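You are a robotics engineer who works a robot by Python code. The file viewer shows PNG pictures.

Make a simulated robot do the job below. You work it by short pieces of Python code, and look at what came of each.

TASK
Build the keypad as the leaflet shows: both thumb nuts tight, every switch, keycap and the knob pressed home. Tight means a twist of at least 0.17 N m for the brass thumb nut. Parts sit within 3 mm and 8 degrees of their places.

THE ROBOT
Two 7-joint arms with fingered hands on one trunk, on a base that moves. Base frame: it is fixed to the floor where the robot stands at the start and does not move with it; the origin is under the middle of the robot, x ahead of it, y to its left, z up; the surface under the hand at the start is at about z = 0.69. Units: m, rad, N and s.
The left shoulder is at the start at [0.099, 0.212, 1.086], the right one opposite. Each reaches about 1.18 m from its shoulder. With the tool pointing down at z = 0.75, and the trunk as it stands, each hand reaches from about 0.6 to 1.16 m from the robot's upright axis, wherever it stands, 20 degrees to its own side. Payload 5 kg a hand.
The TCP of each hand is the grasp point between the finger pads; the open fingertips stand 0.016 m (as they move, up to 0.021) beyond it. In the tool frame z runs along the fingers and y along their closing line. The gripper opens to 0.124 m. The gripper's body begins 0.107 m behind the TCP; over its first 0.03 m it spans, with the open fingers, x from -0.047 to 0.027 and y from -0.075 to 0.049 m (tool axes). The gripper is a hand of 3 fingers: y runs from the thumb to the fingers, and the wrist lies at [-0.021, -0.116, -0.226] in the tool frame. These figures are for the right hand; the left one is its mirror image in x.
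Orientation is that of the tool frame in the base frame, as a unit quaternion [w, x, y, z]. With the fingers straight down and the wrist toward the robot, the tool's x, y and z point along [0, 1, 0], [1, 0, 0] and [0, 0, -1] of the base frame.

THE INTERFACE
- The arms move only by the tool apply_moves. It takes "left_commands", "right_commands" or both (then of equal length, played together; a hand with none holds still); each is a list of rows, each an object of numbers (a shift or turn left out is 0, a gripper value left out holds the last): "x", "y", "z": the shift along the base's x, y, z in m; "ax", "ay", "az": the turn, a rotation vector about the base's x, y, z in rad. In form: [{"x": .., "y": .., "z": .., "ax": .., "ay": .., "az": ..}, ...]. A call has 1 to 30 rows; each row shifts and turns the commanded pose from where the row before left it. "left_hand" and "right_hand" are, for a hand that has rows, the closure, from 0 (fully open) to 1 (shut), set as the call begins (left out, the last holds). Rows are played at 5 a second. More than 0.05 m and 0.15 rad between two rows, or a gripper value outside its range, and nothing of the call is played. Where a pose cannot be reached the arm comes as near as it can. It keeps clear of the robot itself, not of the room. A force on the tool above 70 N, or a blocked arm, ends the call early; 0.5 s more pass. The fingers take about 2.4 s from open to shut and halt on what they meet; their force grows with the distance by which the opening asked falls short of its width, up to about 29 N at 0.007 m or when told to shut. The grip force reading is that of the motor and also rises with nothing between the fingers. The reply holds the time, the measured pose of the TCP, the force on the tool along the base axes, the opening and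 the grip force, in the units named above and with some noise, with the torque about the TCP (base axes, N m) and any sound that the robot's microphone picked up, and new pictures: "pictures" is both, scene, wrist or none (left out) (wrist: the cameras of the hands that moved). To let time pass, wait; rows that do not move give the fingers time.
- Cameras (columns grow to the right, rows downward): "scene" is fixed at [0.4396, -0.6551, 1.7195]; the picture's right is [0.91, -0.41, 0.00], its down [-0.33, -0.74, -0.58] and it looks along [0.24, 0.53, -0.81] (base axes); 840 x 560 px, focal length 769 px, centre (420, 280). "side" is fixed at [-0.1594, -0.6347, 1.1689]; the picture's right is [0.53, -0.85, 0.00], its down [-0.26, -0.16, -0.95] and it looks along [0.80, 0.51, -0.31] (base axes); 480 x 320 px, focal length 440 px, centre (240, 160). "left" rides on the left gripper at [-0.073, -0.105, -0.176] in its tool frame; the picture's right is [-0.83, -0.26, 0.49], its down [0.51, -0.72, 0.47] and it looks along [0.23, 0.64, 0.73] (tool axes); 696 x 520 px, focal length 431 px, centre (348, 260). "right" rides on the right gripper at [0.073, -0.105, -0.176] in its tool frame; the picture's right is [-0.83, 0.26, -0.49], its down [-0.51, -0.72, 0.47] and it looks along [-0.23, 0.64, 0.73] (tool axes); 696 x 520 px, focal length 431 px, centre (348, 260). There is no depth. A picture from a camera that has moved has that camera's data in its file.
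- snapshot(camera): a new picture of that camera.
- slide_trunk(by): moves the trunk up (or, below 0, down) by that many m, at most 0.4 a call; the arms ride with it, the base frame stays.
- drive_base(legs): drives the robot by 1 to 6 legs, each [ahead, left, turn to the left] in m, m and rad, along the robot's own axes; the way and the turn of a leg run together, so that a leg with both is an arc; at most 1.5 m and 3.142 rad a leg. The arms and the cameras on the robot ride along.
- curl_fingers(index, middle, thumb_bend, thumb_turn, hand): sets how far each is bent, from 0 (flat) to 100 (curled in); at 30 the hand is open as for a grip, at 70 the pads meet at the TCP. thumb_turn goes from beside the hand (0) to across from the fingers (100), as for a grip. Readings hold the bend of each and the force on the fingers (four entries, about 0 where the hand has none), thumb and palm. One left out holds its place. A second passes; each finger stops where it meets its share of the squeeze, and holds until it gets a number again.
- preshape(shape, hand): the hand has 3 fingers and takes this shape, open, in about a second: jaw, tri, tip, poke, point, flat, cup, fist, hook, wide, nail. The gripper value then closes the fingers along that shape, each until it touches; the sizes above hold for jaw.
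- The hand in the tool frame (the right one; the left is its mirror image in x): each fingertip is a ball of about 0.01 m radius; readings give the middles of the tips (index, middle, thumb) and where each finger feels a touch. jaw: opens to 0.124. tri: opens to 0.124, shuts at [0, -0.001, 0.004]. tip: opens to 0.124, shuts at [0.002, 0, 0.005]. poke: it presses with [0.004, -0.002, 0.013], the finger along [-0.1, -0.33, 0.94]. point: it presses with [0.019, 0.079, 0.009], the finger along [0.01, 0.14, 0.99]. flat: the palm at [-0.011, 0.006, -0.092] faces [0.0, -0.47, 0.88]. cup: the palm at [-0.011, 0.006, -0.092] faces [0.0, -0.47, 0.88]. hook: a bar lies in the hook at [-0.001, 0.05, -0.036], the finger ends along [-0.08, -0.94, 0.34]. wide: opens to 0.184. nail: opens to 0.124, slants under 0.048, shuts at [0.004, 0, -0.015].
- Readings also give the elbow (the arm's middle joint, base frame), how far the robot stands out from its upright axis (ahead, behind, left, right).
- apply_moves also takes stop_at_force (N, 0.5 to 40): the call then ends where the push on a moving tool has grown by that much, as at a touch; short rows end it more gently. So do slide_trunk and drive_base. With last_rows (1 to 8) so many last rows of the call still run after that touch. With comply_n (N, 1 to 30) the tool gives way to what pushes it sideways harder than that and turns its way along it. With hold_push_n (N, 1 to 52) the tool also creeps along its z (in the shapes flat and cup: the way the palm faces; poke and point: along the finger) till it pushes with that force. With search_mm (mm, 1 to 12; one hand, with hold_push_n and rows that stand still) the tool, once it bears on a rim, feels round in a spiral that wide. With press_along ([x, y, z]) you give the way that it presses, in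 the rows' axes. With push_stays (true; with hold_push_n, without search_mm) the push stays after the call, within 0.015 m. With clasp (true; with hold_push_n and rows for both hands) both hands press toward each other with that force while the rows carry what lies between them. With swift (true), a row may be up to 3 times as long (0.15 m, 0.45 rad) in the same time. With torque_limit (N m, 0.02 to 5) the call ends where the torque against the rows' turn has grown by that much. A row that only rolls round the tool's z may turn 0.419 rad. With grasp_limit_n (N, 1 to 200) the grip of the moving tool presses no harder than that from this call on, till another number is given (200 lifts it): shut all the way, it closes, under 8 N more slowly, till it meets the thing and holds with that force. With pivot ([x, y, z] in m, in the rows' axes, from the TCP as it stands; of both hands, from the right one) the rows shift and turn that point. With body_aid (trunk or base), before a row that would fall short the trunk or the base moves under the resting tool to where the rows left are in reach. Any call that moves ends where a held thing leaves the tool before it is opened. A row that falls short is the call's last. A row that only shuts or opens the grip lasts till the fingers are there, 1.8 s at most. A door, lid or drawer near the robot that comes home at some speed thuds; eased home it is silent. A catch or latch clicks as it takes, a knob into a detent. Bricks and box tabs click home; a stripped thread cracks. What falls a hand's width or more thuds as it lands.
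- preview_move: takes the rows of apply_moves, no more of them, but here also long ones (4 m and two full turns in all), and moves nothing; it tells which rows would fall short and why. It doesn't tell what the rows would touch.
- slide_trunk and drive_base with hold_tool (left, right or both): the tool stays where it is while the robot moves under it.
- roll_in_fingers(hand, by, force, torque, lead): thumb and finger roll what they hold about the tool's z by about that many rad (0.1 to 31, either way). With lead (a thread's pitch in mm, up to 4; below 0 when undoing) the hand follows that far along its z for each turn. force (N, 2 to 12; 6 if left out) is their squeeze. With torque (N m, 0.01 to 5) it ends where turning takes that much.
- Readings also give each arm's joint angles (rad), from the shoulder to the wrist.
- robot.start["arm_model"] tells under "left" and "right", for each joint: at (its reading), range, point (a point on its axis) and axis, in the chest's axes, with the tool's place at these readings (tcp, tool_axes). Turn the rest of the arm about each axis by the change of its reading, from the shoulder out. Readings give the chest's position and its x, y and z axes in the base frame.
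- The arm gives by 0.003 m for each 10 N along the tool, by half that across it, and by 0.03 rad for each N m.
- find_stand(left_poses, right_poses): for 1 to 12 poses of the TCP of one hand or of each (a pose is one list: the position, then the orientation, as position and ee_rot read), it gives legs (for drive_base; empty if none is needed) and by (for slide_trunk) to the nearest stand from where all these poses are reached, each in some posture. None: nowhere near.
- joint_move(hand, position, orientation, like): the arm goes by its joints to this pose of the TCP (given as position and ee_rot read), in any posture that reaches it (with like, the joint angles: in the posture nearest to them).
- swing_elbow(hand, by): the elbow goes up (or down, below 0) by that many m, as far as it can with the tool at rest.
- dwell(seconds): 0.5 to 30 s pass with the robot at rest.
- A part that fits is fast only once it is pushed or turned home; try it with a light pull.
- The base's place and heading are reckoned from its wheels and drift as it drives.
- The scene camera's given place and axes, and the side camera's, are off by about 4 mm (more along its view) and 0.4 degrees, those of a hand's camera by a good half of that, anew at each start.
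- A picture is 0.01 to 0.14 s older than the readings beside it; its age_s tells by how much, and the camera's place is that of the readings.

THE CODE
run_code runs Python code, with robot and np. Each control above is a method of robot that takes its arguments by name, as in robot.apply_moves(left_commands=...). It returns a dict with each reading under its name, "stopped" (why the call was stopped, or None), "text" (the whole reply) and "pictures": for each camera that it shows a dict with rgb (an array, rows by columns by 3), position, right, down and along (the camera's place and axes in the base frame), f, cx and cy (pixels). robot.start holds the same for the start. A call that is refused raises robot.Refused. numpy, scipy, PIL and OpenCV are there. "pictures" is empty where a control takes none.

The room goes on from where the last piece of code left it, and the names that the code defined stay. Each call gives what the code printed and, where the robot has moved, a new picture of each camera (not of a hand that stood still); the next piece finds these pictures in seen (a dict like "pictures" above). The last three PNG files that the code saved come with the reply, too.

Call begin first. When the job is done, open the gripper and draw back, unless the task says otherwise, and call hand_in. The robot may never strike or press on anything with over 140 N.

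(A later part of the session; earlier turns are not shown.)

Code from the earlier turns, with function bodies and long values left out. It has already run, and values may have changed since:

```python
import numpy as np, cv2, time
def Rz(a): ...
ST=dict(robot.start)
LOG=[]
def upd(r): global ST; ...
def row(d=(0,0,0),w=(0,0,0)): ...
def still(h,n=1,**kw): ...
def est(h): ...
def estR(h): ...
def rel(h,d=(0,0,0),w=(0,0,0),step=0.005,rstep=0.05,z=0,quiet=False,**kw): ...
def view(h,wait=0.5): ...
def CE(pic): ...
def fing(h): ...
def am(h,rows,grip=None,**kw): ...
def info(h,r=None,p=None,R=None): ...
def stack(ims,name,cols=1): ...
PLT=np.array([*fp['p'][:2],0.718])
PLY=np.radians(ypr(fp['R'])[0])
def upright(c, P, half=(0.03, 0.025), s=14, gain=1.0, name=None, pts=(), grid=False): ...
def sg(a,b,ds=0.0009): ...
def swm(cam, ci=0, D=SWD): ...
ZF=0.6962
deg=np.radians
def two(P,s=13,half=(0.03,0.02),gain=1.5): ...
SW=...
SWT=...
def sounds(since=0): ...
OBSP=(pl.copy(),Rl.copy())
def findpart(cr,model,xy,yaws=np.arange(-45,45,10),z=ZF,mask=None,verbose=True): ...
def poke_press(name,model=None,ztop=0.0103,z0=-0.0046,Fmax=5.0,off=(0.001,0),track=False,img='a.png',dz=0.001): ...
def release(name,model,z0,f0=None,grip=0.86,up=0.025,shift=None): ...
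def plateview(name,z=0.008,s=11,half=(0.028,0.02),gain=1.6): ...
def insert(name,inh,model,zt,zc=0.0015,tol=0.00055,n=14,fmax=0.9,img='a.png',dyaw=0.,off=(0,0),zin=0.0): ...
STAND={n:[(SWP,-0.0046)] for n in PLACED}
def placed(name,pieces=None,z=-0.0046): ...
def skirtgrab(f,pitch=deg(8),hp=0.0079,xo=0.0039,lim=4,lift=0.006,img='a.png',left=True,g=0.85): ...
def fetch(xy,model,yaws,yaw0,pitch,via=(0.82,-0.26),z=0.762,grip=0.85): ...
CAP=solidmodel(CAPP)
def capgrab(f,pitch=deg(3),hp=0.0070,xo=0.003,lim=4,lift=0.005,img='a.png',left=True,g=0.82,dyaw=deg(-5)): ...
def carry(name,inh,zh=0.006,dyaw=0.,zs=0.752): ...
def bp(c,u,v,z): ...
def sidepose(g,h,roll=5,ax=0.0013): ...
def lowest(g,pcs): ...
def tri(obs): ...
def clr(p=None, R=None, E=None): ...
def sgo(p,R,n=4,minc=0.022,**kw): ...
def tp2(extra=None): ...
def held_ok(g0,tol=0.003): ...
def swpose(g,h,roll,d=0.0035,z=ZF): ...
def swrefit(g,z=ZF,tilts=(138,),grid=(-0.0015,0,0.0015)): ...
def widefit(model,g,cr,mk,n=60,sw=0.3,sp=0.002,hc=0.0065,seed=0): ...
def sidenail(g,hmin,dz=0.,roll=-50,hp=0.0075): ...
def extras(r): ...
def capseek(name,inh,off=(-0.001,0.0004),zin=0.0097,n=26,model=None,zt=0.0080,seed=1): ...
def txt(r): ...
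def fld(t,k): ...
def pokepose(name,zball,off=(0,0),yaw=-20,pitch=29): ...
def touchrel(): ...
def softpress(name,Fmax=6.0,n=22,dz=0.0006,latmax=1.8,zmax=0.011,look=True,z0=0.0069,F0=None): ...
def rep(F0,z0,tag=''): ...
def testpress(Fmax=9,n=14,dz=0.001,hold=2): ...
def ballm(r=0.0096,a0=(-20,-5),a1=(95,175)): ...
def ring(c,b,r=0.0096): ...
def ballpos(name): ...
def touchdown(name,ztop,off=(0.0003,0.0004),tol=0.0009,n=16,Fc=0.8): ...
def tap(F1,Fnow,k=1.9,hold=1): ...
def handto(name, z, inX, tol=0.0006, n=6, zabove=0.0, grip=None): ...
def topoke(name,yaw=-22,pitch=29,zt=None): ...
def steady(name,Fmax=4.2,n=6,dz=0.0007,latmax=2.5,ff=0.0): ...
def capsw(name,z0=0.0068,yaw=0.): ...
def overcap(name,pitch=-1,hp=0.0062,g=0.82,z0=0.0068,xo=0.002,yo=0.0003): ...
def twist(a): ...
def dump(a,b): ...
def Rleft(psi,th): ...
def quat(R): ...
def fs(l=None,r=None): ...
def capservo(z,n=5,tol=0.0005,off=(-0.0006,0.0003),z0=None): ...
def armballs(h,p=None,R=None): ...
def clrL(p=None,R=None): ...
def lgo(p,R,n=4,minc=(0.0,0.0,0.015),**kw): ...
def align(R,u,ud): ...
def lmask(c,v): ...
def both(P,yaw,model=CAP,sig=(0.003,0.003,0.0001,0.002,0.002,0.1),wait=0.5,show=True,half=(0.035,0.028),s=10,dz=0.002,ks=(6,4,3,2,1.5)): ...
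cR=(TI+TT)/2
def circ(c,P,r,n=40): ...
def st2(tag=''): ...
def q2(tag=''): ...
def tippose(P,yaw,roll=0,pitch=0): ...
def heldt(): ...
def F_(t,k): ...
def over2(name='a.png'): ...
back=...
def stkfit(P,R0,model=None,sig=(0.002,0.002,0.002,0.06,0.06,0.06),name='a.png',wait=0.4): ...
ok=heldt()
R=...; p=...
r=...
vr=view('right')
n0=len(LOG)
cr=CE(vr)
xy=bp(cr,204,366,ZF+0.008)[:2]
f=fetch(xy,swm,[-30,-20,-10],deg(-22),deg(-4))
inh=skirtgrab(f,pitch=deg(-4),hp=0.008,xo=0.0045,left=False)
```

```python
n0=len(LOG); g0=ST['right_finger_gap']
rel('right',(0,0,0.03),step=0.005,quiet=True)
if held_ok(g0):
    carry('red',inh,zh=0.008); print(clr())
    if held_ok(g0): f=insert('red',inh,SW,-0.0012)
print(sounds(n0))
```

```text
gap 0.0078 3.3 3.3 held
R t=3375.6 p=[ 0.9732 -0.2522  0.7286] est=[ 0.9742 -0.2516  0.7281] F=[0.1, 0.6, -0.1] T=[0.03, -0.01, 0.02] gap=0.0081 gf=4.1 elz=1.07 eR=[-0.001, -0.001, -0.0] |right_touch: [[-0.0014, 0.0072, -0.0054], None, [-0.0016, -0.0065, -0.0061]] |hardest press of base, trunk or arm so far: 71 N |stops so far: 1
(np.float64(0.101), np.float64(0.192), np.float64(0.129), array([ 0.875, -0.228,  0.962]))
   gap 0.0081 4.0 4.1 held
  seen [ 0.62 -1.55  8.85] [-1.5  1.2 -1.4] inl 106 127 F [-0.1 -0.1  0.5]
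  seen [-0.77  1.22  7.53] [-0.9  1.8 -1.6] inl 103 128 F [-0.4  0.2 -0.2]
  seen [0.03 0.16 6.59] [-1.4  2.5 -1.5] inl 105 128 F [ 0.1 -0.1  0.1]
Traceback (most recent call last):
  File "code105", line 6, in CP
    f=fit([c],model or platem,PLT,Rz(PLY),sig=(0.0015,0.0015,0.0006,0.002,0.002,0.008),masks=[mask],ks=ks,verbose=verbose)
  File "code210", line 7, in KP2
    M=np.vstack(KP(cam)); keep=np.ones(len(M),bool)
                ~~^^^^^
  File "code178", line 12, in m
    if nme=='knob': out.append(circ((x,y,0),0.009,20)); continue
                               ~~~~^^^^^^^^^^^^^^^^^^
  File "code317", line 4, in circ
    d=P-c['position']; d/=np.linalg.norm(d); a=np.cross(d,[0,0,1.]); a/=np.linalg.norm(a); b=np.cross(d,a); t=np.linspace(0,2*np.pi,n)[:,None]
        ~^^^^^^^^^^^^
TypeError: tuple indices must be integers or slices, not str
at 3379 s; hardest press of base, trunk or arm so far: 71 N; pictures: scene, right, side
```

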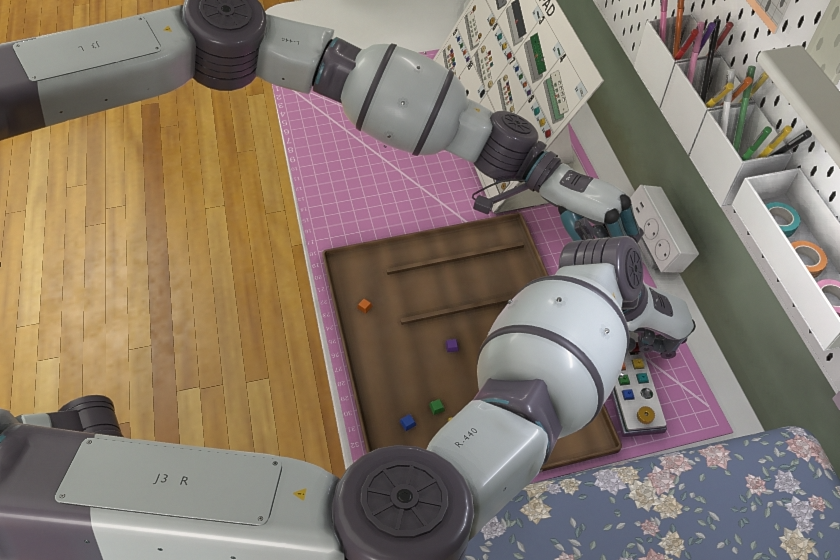

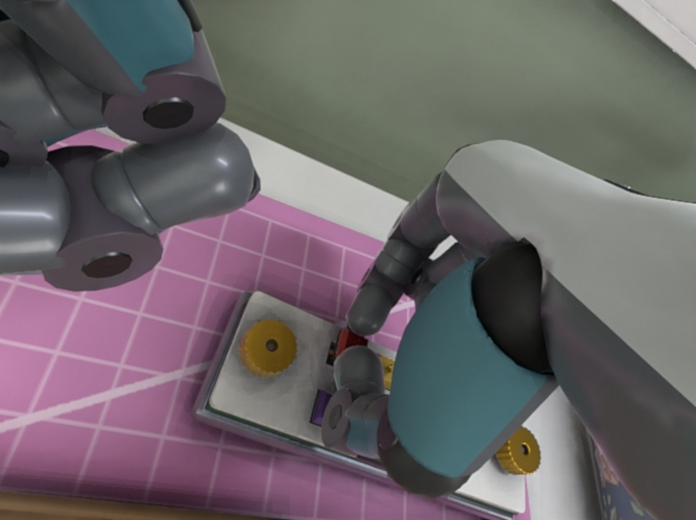

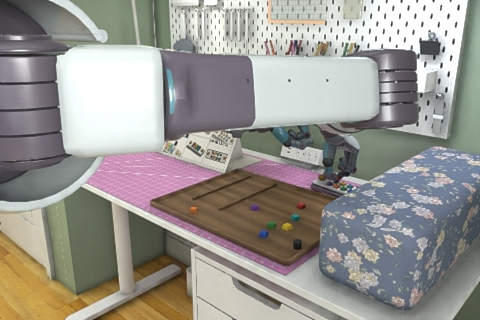

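```python
mine=['S','SY','back','ax','cm','PRE','H','RL','RR','align','both','twist','dump','fs','quat','FA','WL','MX','TI','TT','cR','cL','lift','ok','best','out','g','f','ims','inX','cap0','ya','hR','F0','Fs','circ','lmask','over2','q2','st2','heldt','tippose','stkfit','F_','mkmodel','STP','STK','gS','PG','P0','pL','SL','DRL','ydir','RLa','RRa','pg','cs','ms','m','d','s','s0','w','p0','R0','Q','L','Rr','ts','t','x','res','zz','zc','Rs','capservo','armballs','clrL','lgo','Rleft','fC','fS','gl','gr','zL','i1','i2','o','c','tl','tr','pts','P','z','dd','n','k','nm','fn','h','im','Hx','Hy','psi','tilt','mk','xy']
import types,dis
def gnames(co):
    s={i.argval for i in dis.get_instructions(co) if i.opname=='LOAD_GLOBAL'}
    for k in co.co_consts:
        if isinstance(k,types.CodeType): s|=gnames(k)
    return s
import re
for nme,v in list(globals().items()):
    if isinstance(v,types.FunctionType):
        mm=re.match(r'code(\d+)',v.__code__.co_filename)
        if mm and int(mm.group(1))<296:
            hit=gnames(v.__code__)&set(mine)
            if hit: print(nme,v.__code__.co_filename,hit)
print(sg(np.array([0,0,0.]),np.array([0.002,0,0])))
import linecache
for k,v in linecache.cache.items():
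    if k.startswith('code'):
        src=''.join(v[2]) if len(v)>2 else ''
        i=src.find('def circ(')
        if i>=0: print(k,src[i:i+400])
```

```text
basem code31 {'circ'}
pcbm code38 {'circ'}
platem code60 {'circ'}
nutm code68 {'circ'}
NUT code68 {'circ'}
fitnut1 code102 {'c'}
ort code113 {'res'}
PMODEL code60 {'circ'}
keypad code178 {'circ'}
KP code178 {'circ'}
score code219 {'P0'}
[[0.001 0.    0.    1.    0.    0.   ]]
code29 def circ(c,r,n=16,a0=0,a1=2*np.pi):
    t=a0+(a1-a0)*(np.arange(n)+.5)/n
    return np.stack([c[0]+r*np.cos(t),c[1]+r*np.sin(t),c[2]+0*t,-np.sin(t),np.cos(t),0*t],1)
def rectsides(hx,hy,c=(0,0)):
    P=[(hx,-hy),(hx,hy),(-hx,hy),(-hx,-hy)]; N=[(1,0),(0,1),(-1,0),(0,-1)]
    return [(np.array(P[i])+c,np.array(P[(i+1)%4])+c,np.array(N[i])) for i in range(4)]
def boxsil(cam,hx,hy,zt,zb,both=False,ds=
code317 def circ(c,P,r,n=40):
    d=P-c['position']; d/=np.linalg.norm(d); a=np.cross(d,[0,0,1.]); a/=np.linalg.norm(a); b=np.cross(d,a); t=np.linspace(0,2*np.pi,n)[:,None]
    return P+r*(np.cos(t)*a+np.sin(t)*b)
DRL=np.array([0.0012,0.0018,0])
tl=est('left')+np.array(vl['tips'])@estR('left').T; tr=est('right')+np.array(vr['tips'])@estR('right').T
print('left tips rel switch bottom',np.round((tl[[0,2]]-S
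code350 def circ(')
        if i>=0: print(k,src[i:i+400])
at 3379 s; hardest press of base, trunk or arm so far: 71 N; pictures: none, as the robot has not moved
```

```python
ballring=circ
def circ(c,r,n=16,a0=0,a1=2*np.pi):
    t=a0+(a1-a0)*(np.arange(n)+.5)/n
    return np.stack([c[0]+r*np.cos(t),c[1]+r*np.sin(t),c[2]+0*t,-np.sin(t),np.cos(t),0*t],1)
n0=len(LOG)
if held_ok(g0): f=insert('red',inh,SW,-0.0012)
print(sounds(n0))
```

```text
gap 0.0081 4.0 4.1 held
  seen [-0.06  0.18  4.75] [-0.8  2.8 -1.8] inl 103 130 F [ 0.   0.7 -0.3]
  seen [ 0.87 -0.01  3.34] [-0.8  3.  -2.4] inl 106 129 F [0.1 0.  0.5]
  seen [-0.29 -0.07  2.99] [-1.   3.  -3.8] inl 103 126 F [0.3 0.2 0. ]
  seen [-0.5  -0.15  2.01] [-0.7  3.4 -4.6] inl 104 128 F [-0.2  0.1 -0.2]
   hand [-0.31  0.    0.81] F [-0.2  0.  -0.2] 0.0081 4.0 4.0
   hand [-1.29  0.07  0.94] F [ 0.6 -0.1 -0.4] 0.0081 4.0 4.0
   hand [-0.77  0.07  0.48] F [-0.   0.2 -0.1] 0.0082 4.0 4.0
   hand [ 0.08 -0.03 -0.28] F [-0.4 -0.   0.2] 0.0081 2.0 2.3
   hand [ 0.35 -0.51 -0.55] F [-1.3  1.9  1.3] 0.0081 2.0 4.2
  insert ends: down
[]
at 3388 s; hardest press of base, trunk or arm so far: 71 N; pictures: scene, right, side, a.png
```

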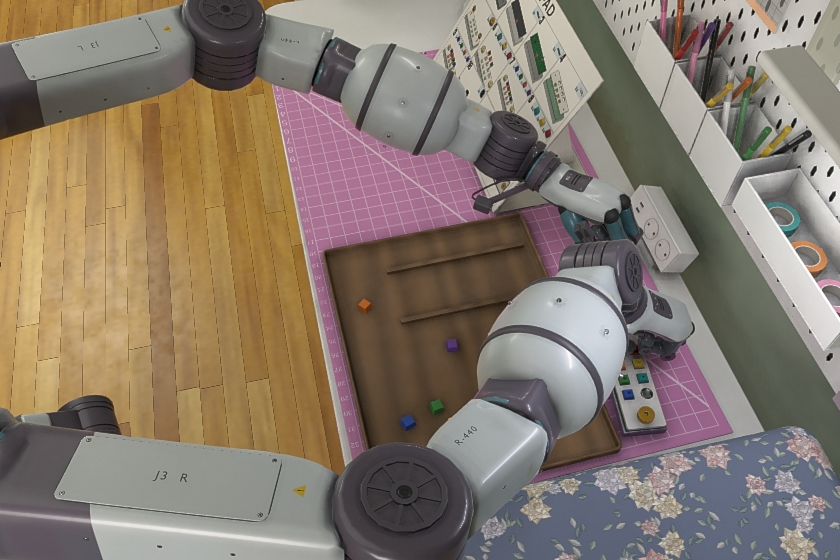

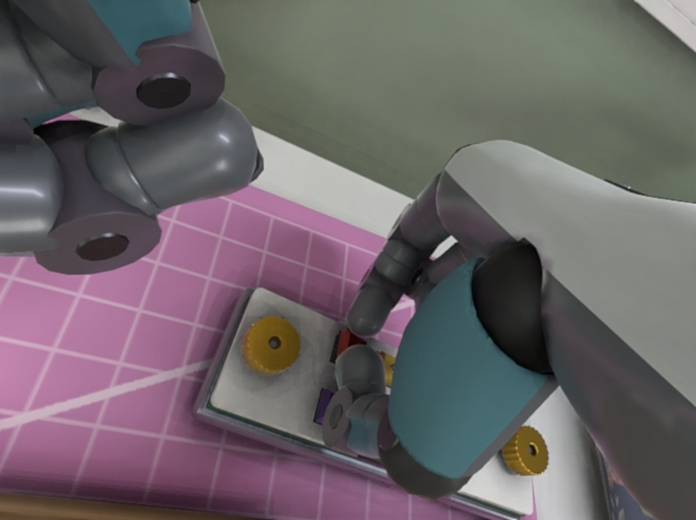

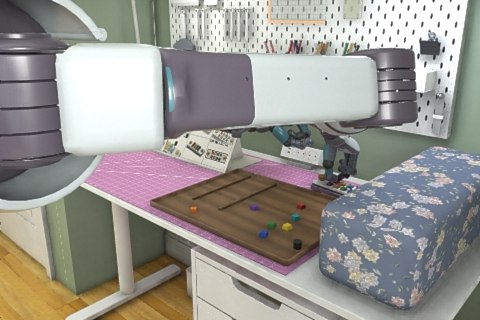

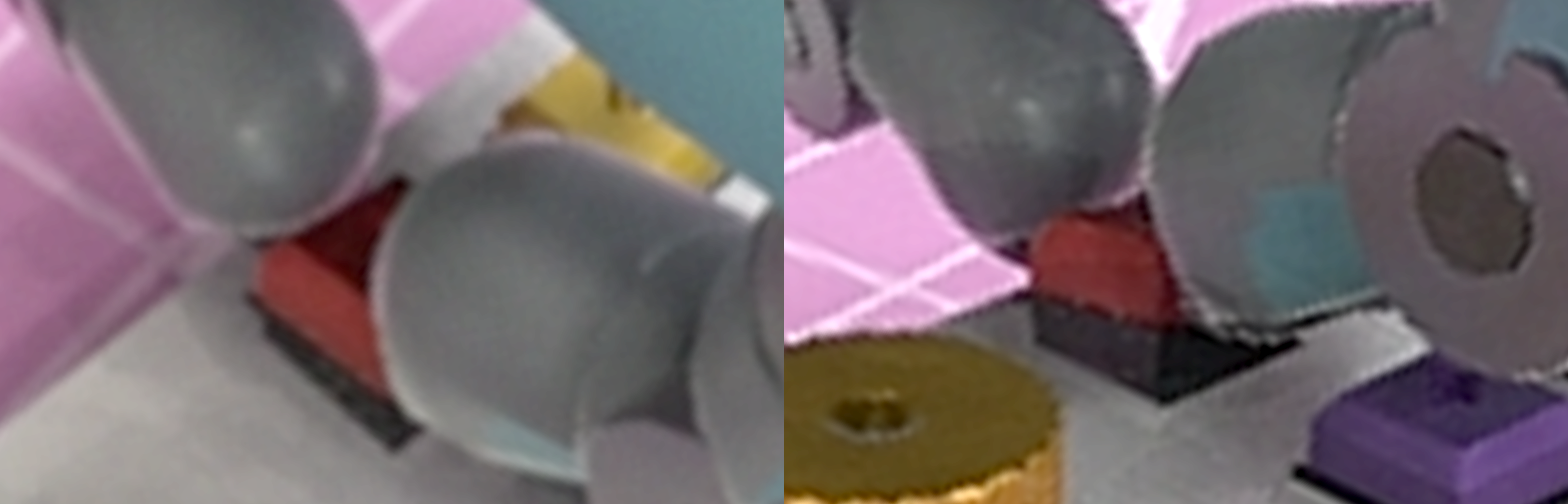

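```python
n0=len(LOG)
am('right',[row(Rz(PLY)@np.array([-0.0002,0.0003,0.0007])),row(),row(),row()]); print(ST['right_mean force'],ST['right_finger forces'])
f2=release('red',SWT,-0.0044,f,grip=0.9); print(sounds(n0))
```

```text
[-0.07, 1.29, 0.75] [2.1, 0.0, 0.0, 0.0, 2.7, 0.0]
  open 0.0125 [0.06, 0.16, 0.23] [0.0, 0.0, 0.0, 0.0, 0.7, 0.0] []
  red sits at [-0.36 -0.03 -4.52] [-0.8  0.3 -0.7] inl 160 194 plate [170, 441] [-0.4  0.5]
[]
at 3393 s; hardest press of base, trunk or arm so far: 71 N; pictures: scene, right, side, a.png
```

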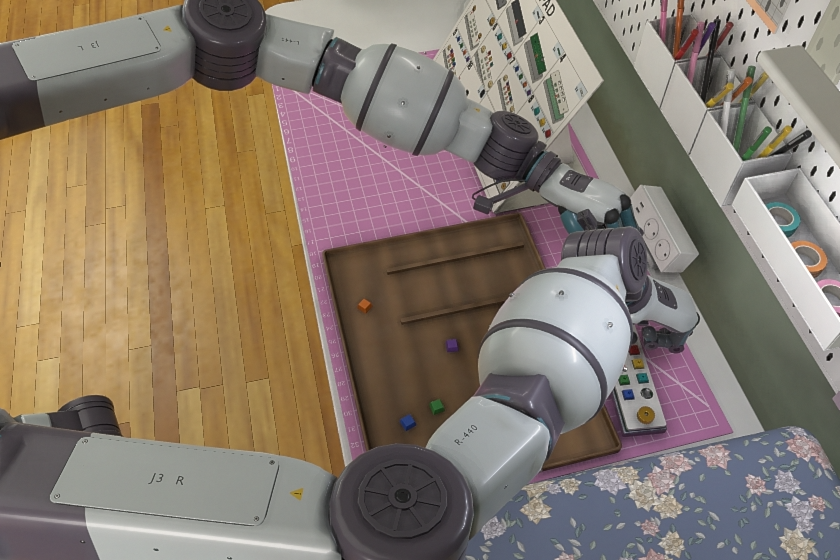

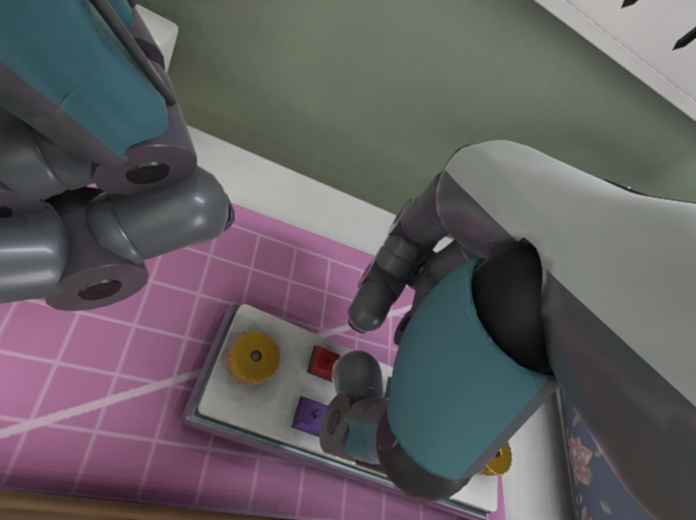

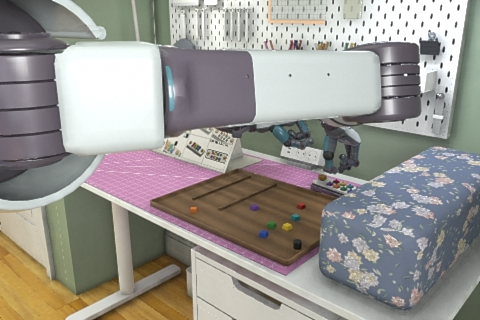

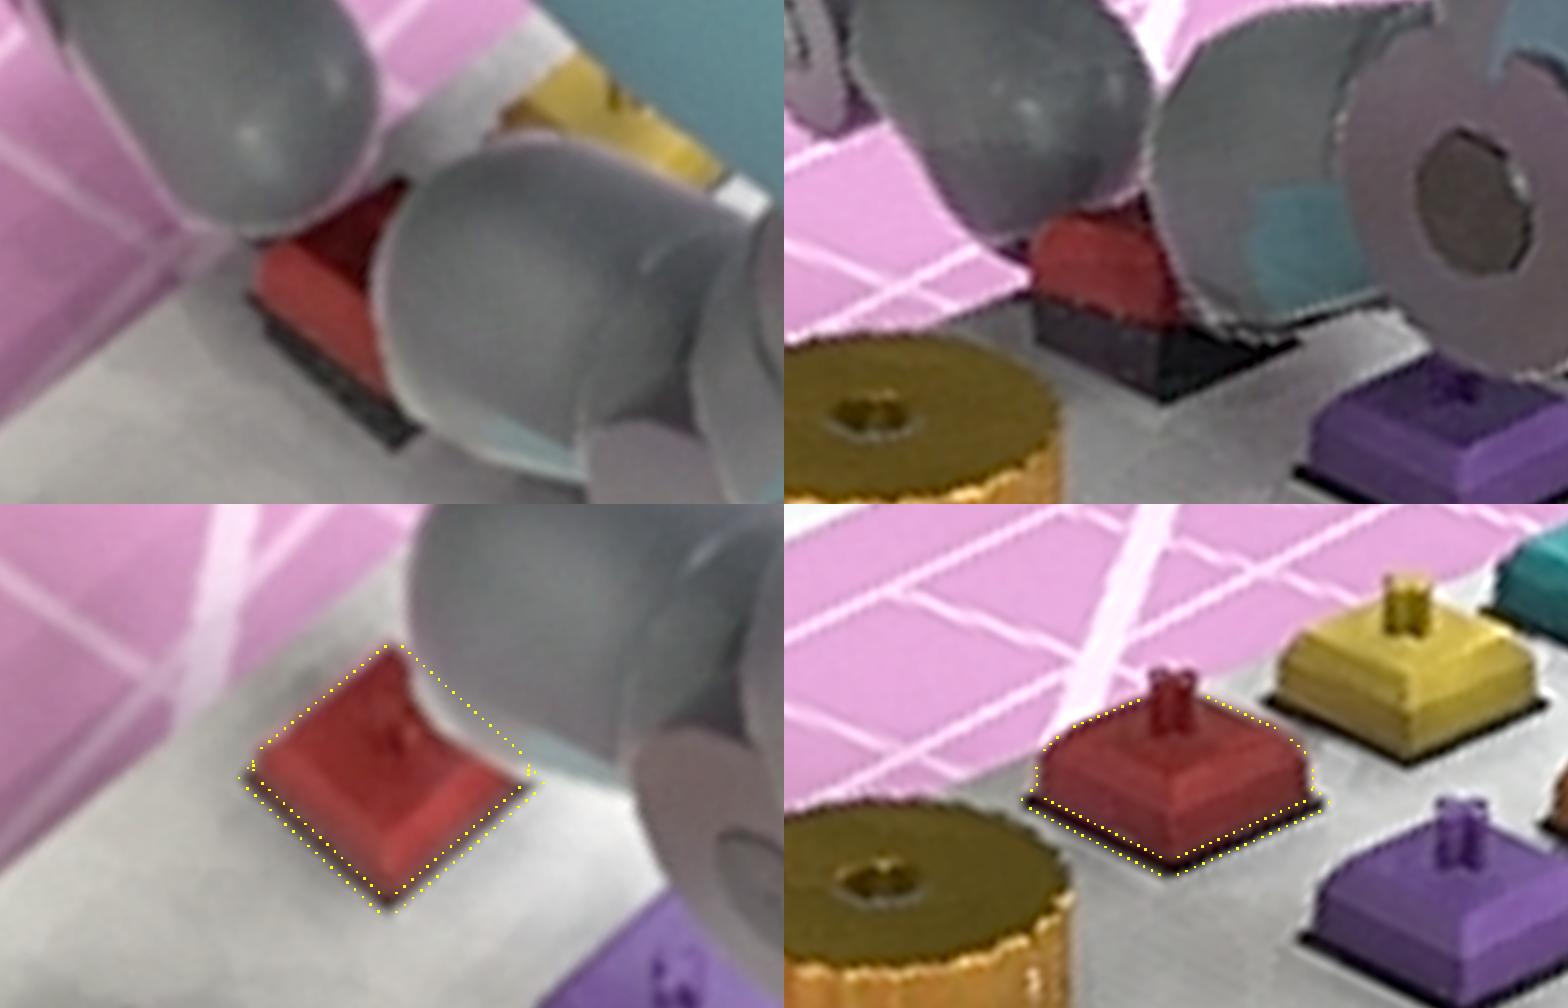

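```python
f=poke_press('red')
```

```text
ball [ 2.28 -0.55 23.66] [244, 461]
  ball [ 1.34  0.6  20.54] [235, 456]
  ball [ 0.27 -0.34 21.51] [240, 456]
  -1.1 F [ 0.4 -0.2  0.1]  []
  -2.1 F [ 0.5 -0.4 -0.3]  []
  -3.0 F [ 0.3 -0.6  0.8]  []
  -3.9 F [ 0.5 -0.2  2.4]  []
  -4.9 F [ 0.2 -0.7  3.8]  [('heard', 'snap')]
  red sits at [-0.06  0.08 -4.53] [ 0.1 -0.   0. ] inl 202 223 plate [303, 457] [-0.4  0.6]
  [('time_s: 3407.7', 'heard: snap')]
at 3411 s; hardest press of base, trunk or arm so far: 71 N; pictures: scene, right, side, a.png
```

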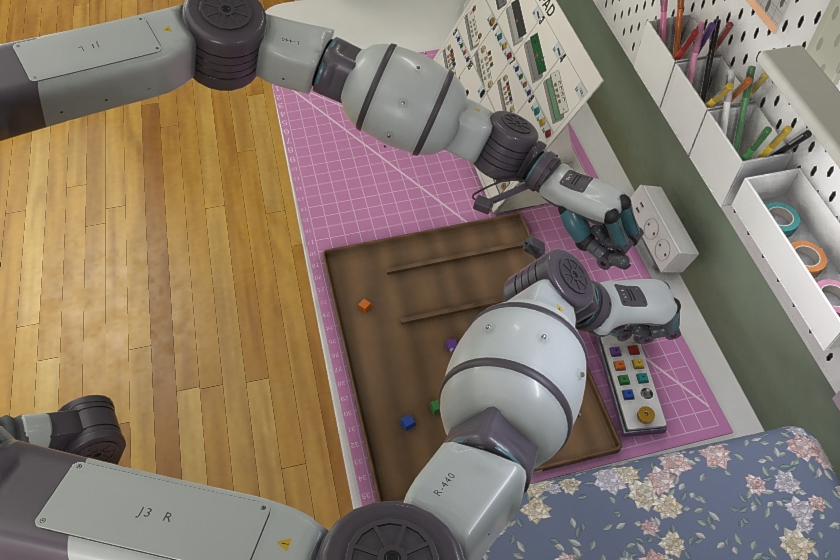

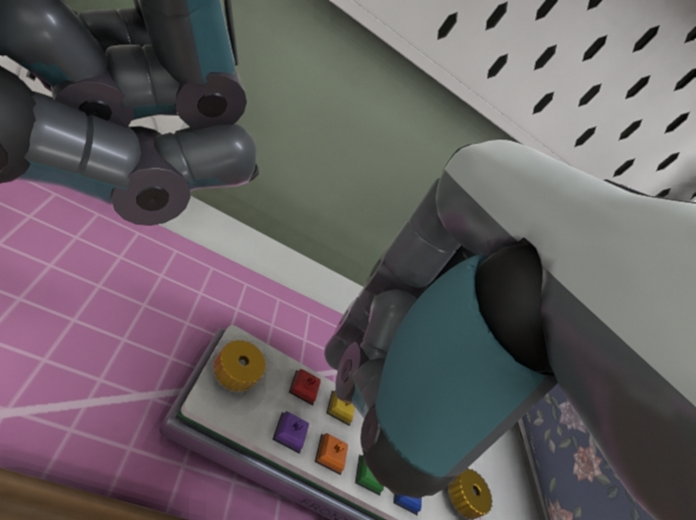

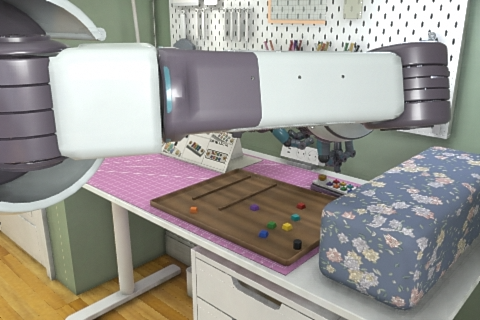

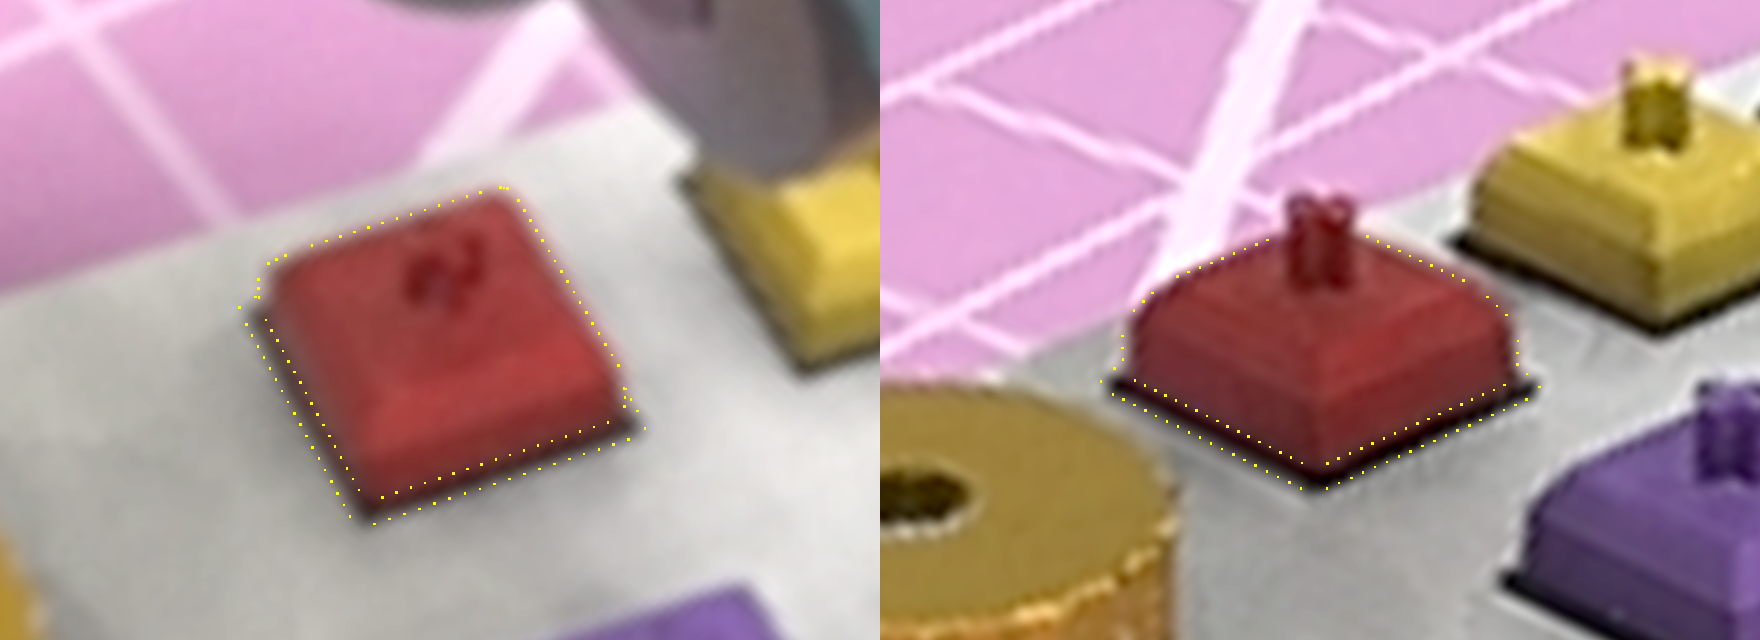

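```python
placed('red'); n0=len(LOG)
f=fetch((0.806,-0.2155),CAP,[-26,-16,-6],deg(-21),deg(-1),grip=0.82)
inh=capgrab(f,pitch=deg(-1),hp=0.0062,lim=2.5,xo=0.002,left=False); print(sounds(n0),clr())
```

```text
R t=3419.2 p=[ 0.807  -0.2212  0.7625] est=[ 0.8063 -0.2206  0.7624] F=[0.0, 1.0, 0.2] T=[-0.01, 0.04, 0.01] gap=0.0236 gf=0.0 elz=1.09
  part [ 0.8074 -0.2162  0.6962] yaw -16.3 inl 96 98
  part [ 0.8074 -0.217   0.6962] yaw -15.7 inl 54 63
  part [ 0.8079 -0.2177  0.6962] yaw -15.6 inl 52 64
R t=3425.2 p=[ 0.8069 -0.2203  0.6972] est=[ 0.8076 -0.2199  0.697 ] F=[-1.0, -0.1, 0.0] T=[0.01, -0.01, -0.01] gap=0.0236 gf=0.0 elz=1.07
R t=3429.4 p=[ 0.8068 -0.2203  0.6975] est=[ 0.8076 -0.2199  0.697 ] F=[-0.6, -0.5, 0.0] T=[-0.01, 0.0, 0.01] gap=0.0097 gf=2.3 elz=1.07 |left_mean force: [0.03, -0.01, 0.07] |right_mean force: [0.13, -0.07, 0.55] |right_touch: [[-0.0014, 0.0077, -0.0062], None, [-0.0021, -0.0093, -0.0066]] |hardest press of base, trunk or arm so far: 71 N |stops so far: 1
  tips [[0.0045, 0.0151, -0.0138], [-0.0129, -0.0033, -0.0636], [0.0029, -0.0167, -0.0171]] forces [2.9, 0.0, 0.1, 0.0, 2.8, 0.1] gap 0.0097 gf 2.3
  tips [[0.0045, 0.0151, -0.0138], [-0.0129, -0.0033, -0.0636], [0.0029, -0.0167, -0.0171]] forces [2.6, 0.0, 0.0, 0.0, 2.8, 0.0] gap 0.0096 gf 2.9
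  in hand [-0.9  3.1 -0.8] yaw 6.3 tilt [-0.  -0.3] inl 53 57
[] (np.float64(0.064), np.float64(0.16), np.float64(0.314), array([ 0.695, -0.2  ,  0.93 ]))
at 3431 s; hardest press of base, trunk or arm so far: 71 N; pictures: scene, right, side, a.png
```

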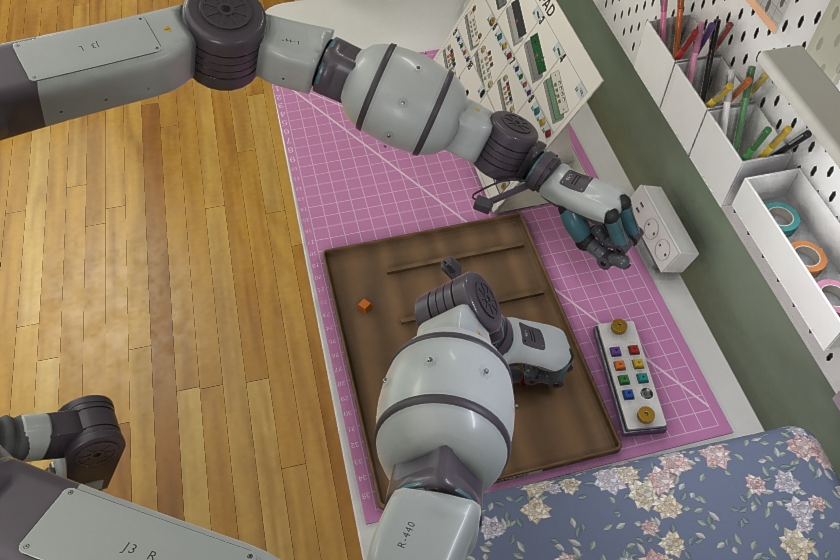

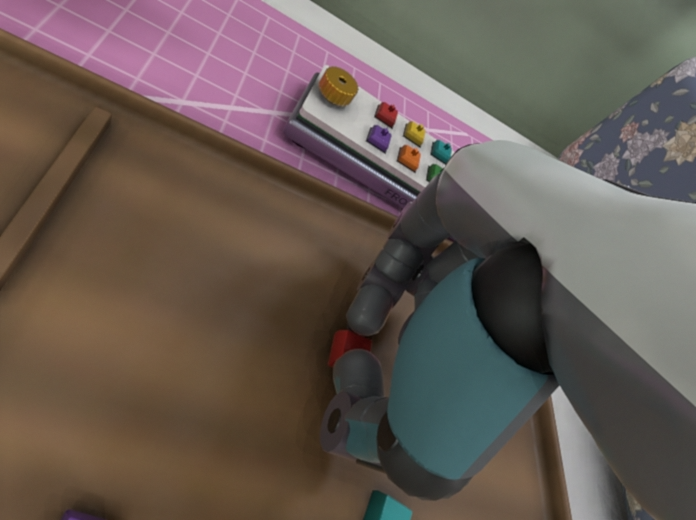

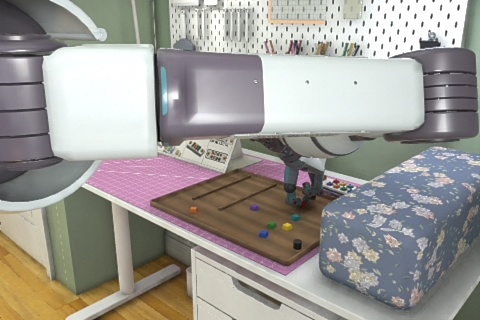

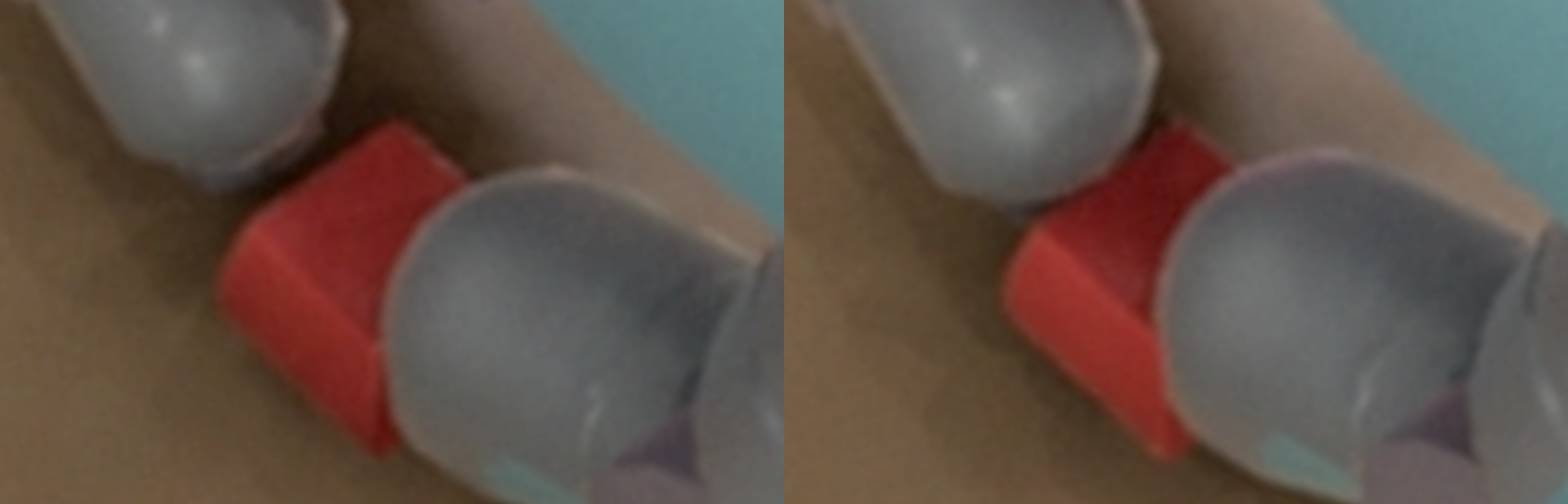

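```python
n0=len(LOG); g0=ST['right_finger_gap']
rel('right',(0,0,0.03),step=0.005,quiet=True)
if held_ok(g0):
    carry('red',inh,zh=0.0175,zs=0.755); print(clr())
    if held_ok(g0): f=capseek('red',inh); stack(plateview('red',0.010,14,(0.028,0.018)),'a.png',2)
print(sounds(n0))
```

```text
gap 0.0096 2.6 2.6 held
R t=3439.4 p=[ 0.9743 -0.2522  0.7376] est=[ 0.9754 -0.2517  0.7366] F=[-0.5, 0.3, 0.3] T=[0.02, -0.01, 0.0] gap=0.0096 gf=2.4 elz=1.07 eR=[-0.001, -0.001, 0.001] |right_touch: [[-0.0018, 0.0064, -0.0056], None, [-0.0018, -0.0087, -0.0059]] |hardest press of base, trunk or arm so far: 71 N |stops so far: 1
(np.float64(0.104), np.float64(0.194), np.float64(0.14), array([ 0.864, -0.224,  0.964]))
   gap 0.0096 2.5 2.6 held
   seen [-1.03 -1.6  19.05] [-0.7  0.5 -1.6] 96 107 F [-0.1  0.  -0.1] 0.0096 2.5 2.5
   seen [-0.96 -0.16 17.86] [-1.6  0.7 -2. ] 98 106 F [ 0.1 -0.1  0. ] 0.0096 2.4 2.6
   seen [-1.02  0.95 16.57] [-0.6  0.8 -2.6] 97 108 F [ 0.  -0.   0.3] 0.0096 2.4 2.5
   seen [-1.1   0.89 15.23] [-0.5  1.2 -2.5] 96 106 F [0.1 0.1 0.1] 0.0096 2.6 2.5
   seen [-1.16 -0.17 14.27] [-0.9  0.5 -3.1] 91 104 F [ 0.  -0.1 -0.1] 0.0096 2.5 2.6
   seen [-1.24 -0.11 13.4 ] [-0.8  0.6 -3.6] 93 103 F [ 0.2 -0.2  0. ] 0.0096 2.5 2.5
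   seen [-1.26 -0.1  12.37] [-0.8  1.2 -3.9] 92 104 F [-0.   0.3 -0.1] 0.0096 2.4 2.5
   seen [-1.19  0.91 12.32] [-0.9  1.3 -4.1] 92 103 F [ 0.4  0.  -0. ] 0.0096 2.5 2.6
   seen [-1.28 -0.12 11.22] [-1.2  0.6 -2.9] 94 108 F [0.1 0.4 0.3] 0.0096 2.5 2.6
   seen [-0.37  0.04 11.28] [-0.3  0.5 -2.5] 92 106 F [-0.4  0.2  0.1] 0.0096 2.4 2.7
   seen [-0.35 -0.05 11.28] [-0.2  0.6 -2.4] 89 105 F [ 0.1  0.1 -0.5] 0.0096 2.6 2.6
   seen [-1.18  1.01 11.23] [ 0.1  0.6 -2.2] 94 109 F [ 0.1 -0.1  0.3] 0.0096 2.5 2.7
   seen [-1.21  1.1  10.24] [ 0.   1.2 -1.6] 95 114 F [ 0.2 -0.1  0.5] 0.0096 2.5 2.7
   seen [-1.16  1.04 10.18] [ 0.3  1.1 -1.5] 95 116 F [ 0.1  0.1 -0.2] 0.0096 2.5 2.6
   seen [-1.98  1.23 10.7 ] [-1.   1.2 -2.7] 89 112 F [ 0.5 -0.2  0.5] 0.0096 3.0 2.4
   seen [-1.09  1.15 10.36] [-0.3  0.7 -1.6] 96 114 F [0.2 0.3 0. ] 0.0094 2.6 2.7
   seen [-0.57  0.52 10.26] [-0.2  1.  -1.6] 99 112 F [-0.  -0.2  0.1] 0.0094 2.6 2.6
   seen [-0.51  0.5  10.27] [-0.2  0.9 -1.9] 95 107 F [ 0.2 -0.3 -0. ] 0.0094 2.6 2.7
   seen [-0.73  0.61  9.59] [-0.2  1.2 -2.5] 91 108 F [ 0.  -0.5  0. ] 0.0094 2.4 2.9
   seen [-1.22  0.84  9.71] [-2.7 -0.1 -1. ] 85 106 F [-0.2 -0.  -0.1] 0.0094 2.5 2.4
   seen [-1.12  0.9   8.29] [-1.5 -1.4  1.1] 86 109 F [-0.1  0.  -0.1] 0.0094 2.4 2.6
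   seen [-1.04  0.79  7.8 ] [-0.8 -2.1  1.2] 86 108 F [0.  0.  1.1] 0.0094 3.0 3.0
  seek ends: down
[]
at 3462 s; hardest press of base, trunk or arm so far: 71 N; pictures: scene, right, side, a.png
```

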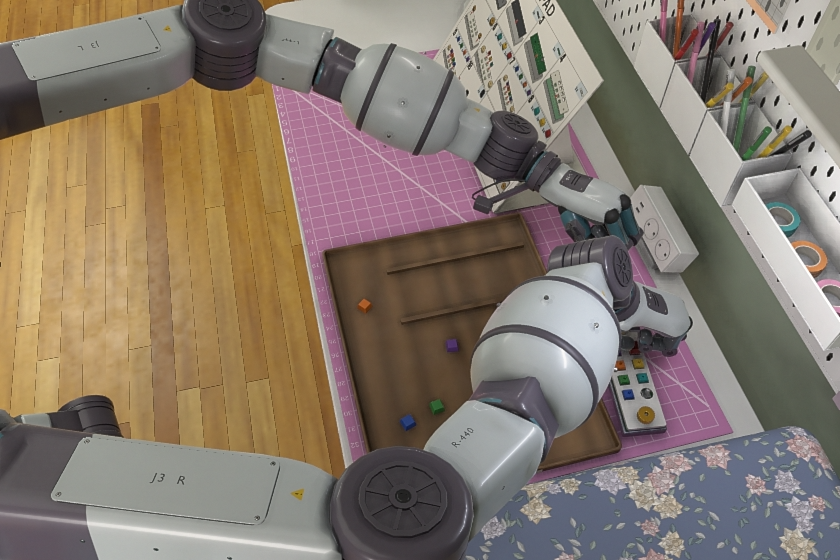

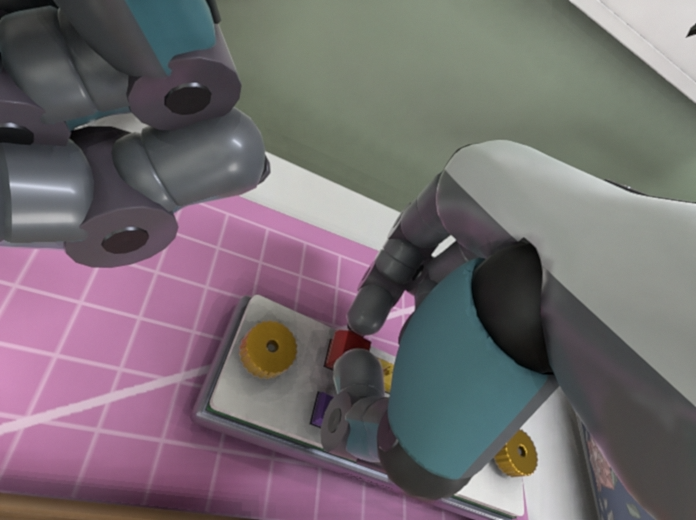

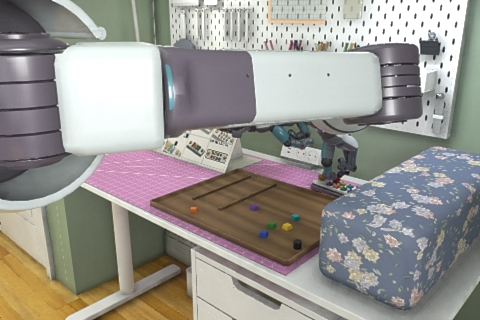

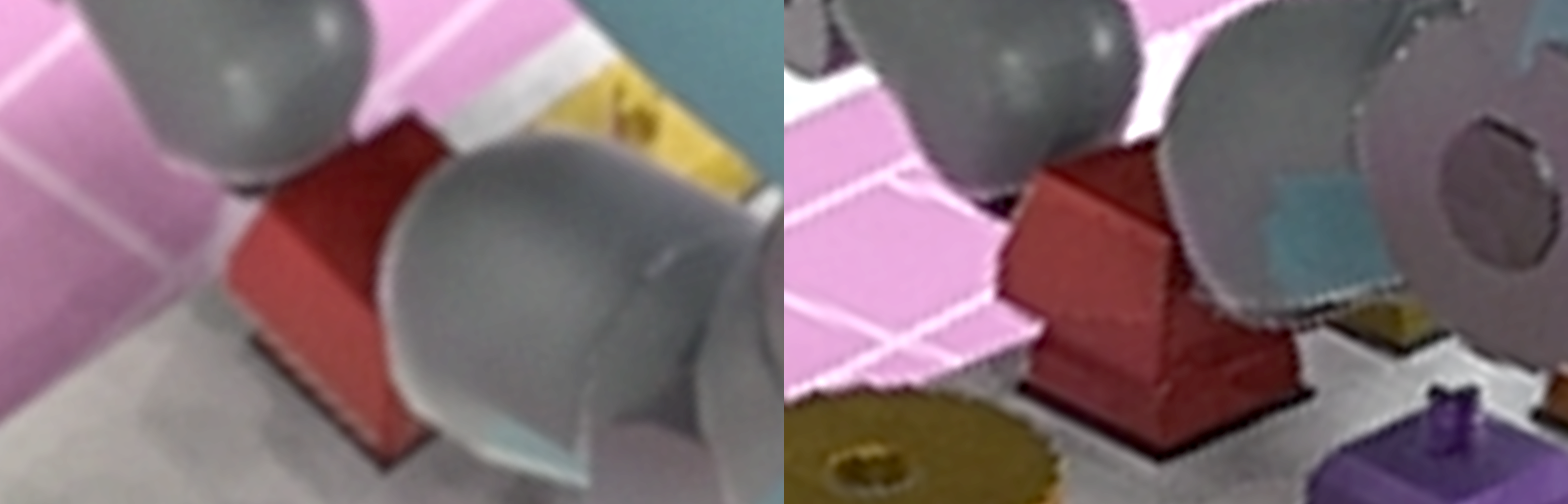

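```python
def nailpush(name,lim=5.5,Fmax=8.0,n=9,latmax=2.2,dz=0.0008,z0=0.0072,g=0.83):
    n0=len(LOG); Rp=Rz(PLY); why='steps'
    def rd():
        F=np.array(ST['right_mean force']); print('   F',np.round(Rp.T@F,1),ST['right_finger forces'][0],ST['right_finger forces'][4],'z %.1f'%((est('right')[2]-PLT[2])*1000),[s[1] for s in sounds(n0)]); return F
    if lim: still('right',4,grip=1.0,grasp_limit_n=lim)
    else: still('right',3)
    F=rd()
    for i in range(n):
        if sounds(n0): why='sound'; break
        if np.linalg.norm(F[:2])>latmax: why='side'; break
        if F[2]>Fmax: why='force'; break
        if min(ST['right_finger forces'][0],ST['right_finger forces'][4])<0.8: why='grip'; break
        lat=np.clip(F[:2]*0.0004*(np.abs(F[:2])>0.7),-0.0007,0.0007)
        r=am('right',[row((*lat,-dz if np.linalg.norm(F[:2])<1.4 else 0)),row(),row(),row()]); F=rd()
        if r['stopped']: why='stopped'; break
    if sounds(n0): why='sound'
    am('right',[row((0,0,min(0.002,max(0.0005,F[2]*0.0004))))]+[row()]*4,grip=g); rd()
    print('  push ends:',why,sounds(n0)); return why
n0=len(LOG)
why=nailpush('red'); im,f=capsw('red'); im.save('a.png')
```

```text
F [-0.6 -0.4  1.8] 4.6 5.0 z 7.3 []
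   F [-0.2 -0.5  3.4] 5.1 5.7 z 6.5 []
   F [ 0.5 -0.3  4.3] 5.7 6.4 z 5.7 []
   F [ 0.  -0.6  5. ] 5.6 6.5 z 4.9 []
   F [ 0.3 -0.2  5. ] 5.8 5.3 z 4.9 []
   F [0.5 0.6 6.1] 6.1 5.9 z 4.1 []
   F [-0.   0.9  7.8] 6.8 7.1 z 3.3 []
  (resync right [-0.4 -0.6  5.2] [ 0.001 -0.002 -0.   ] )
   F [0.3 0.7 7.7] 7.0 7.2 z 7.7 []
   F [-0.9  0.7  8.7] 7.8 8.1 z 7.2 ['heard: snap']
  (resync right [-0.5 -0.6 -5.5] [0.001 0.002 0.001] )
   F [-0.1  0.3  1.3] 0.0 0.3 z 3.7 ['heard: snap']
  push ends: sound [('time_s: 3470.5', 'heard: snap')]
   cap [-0.39  0.45  7.2 ] [-1.9 -0.1  0.4] 110 131 F [ 0.3 -0.2  0.1] Tz -0.01 gap 0.0215 0.0 0.1 hand z 2.5 yaw -5.2 plate [-0.3  0.3  7. ]
at 3472 s; hardest press of base, trunk or arm so far: 71 N; pictures: scene, right, side, a.png
```

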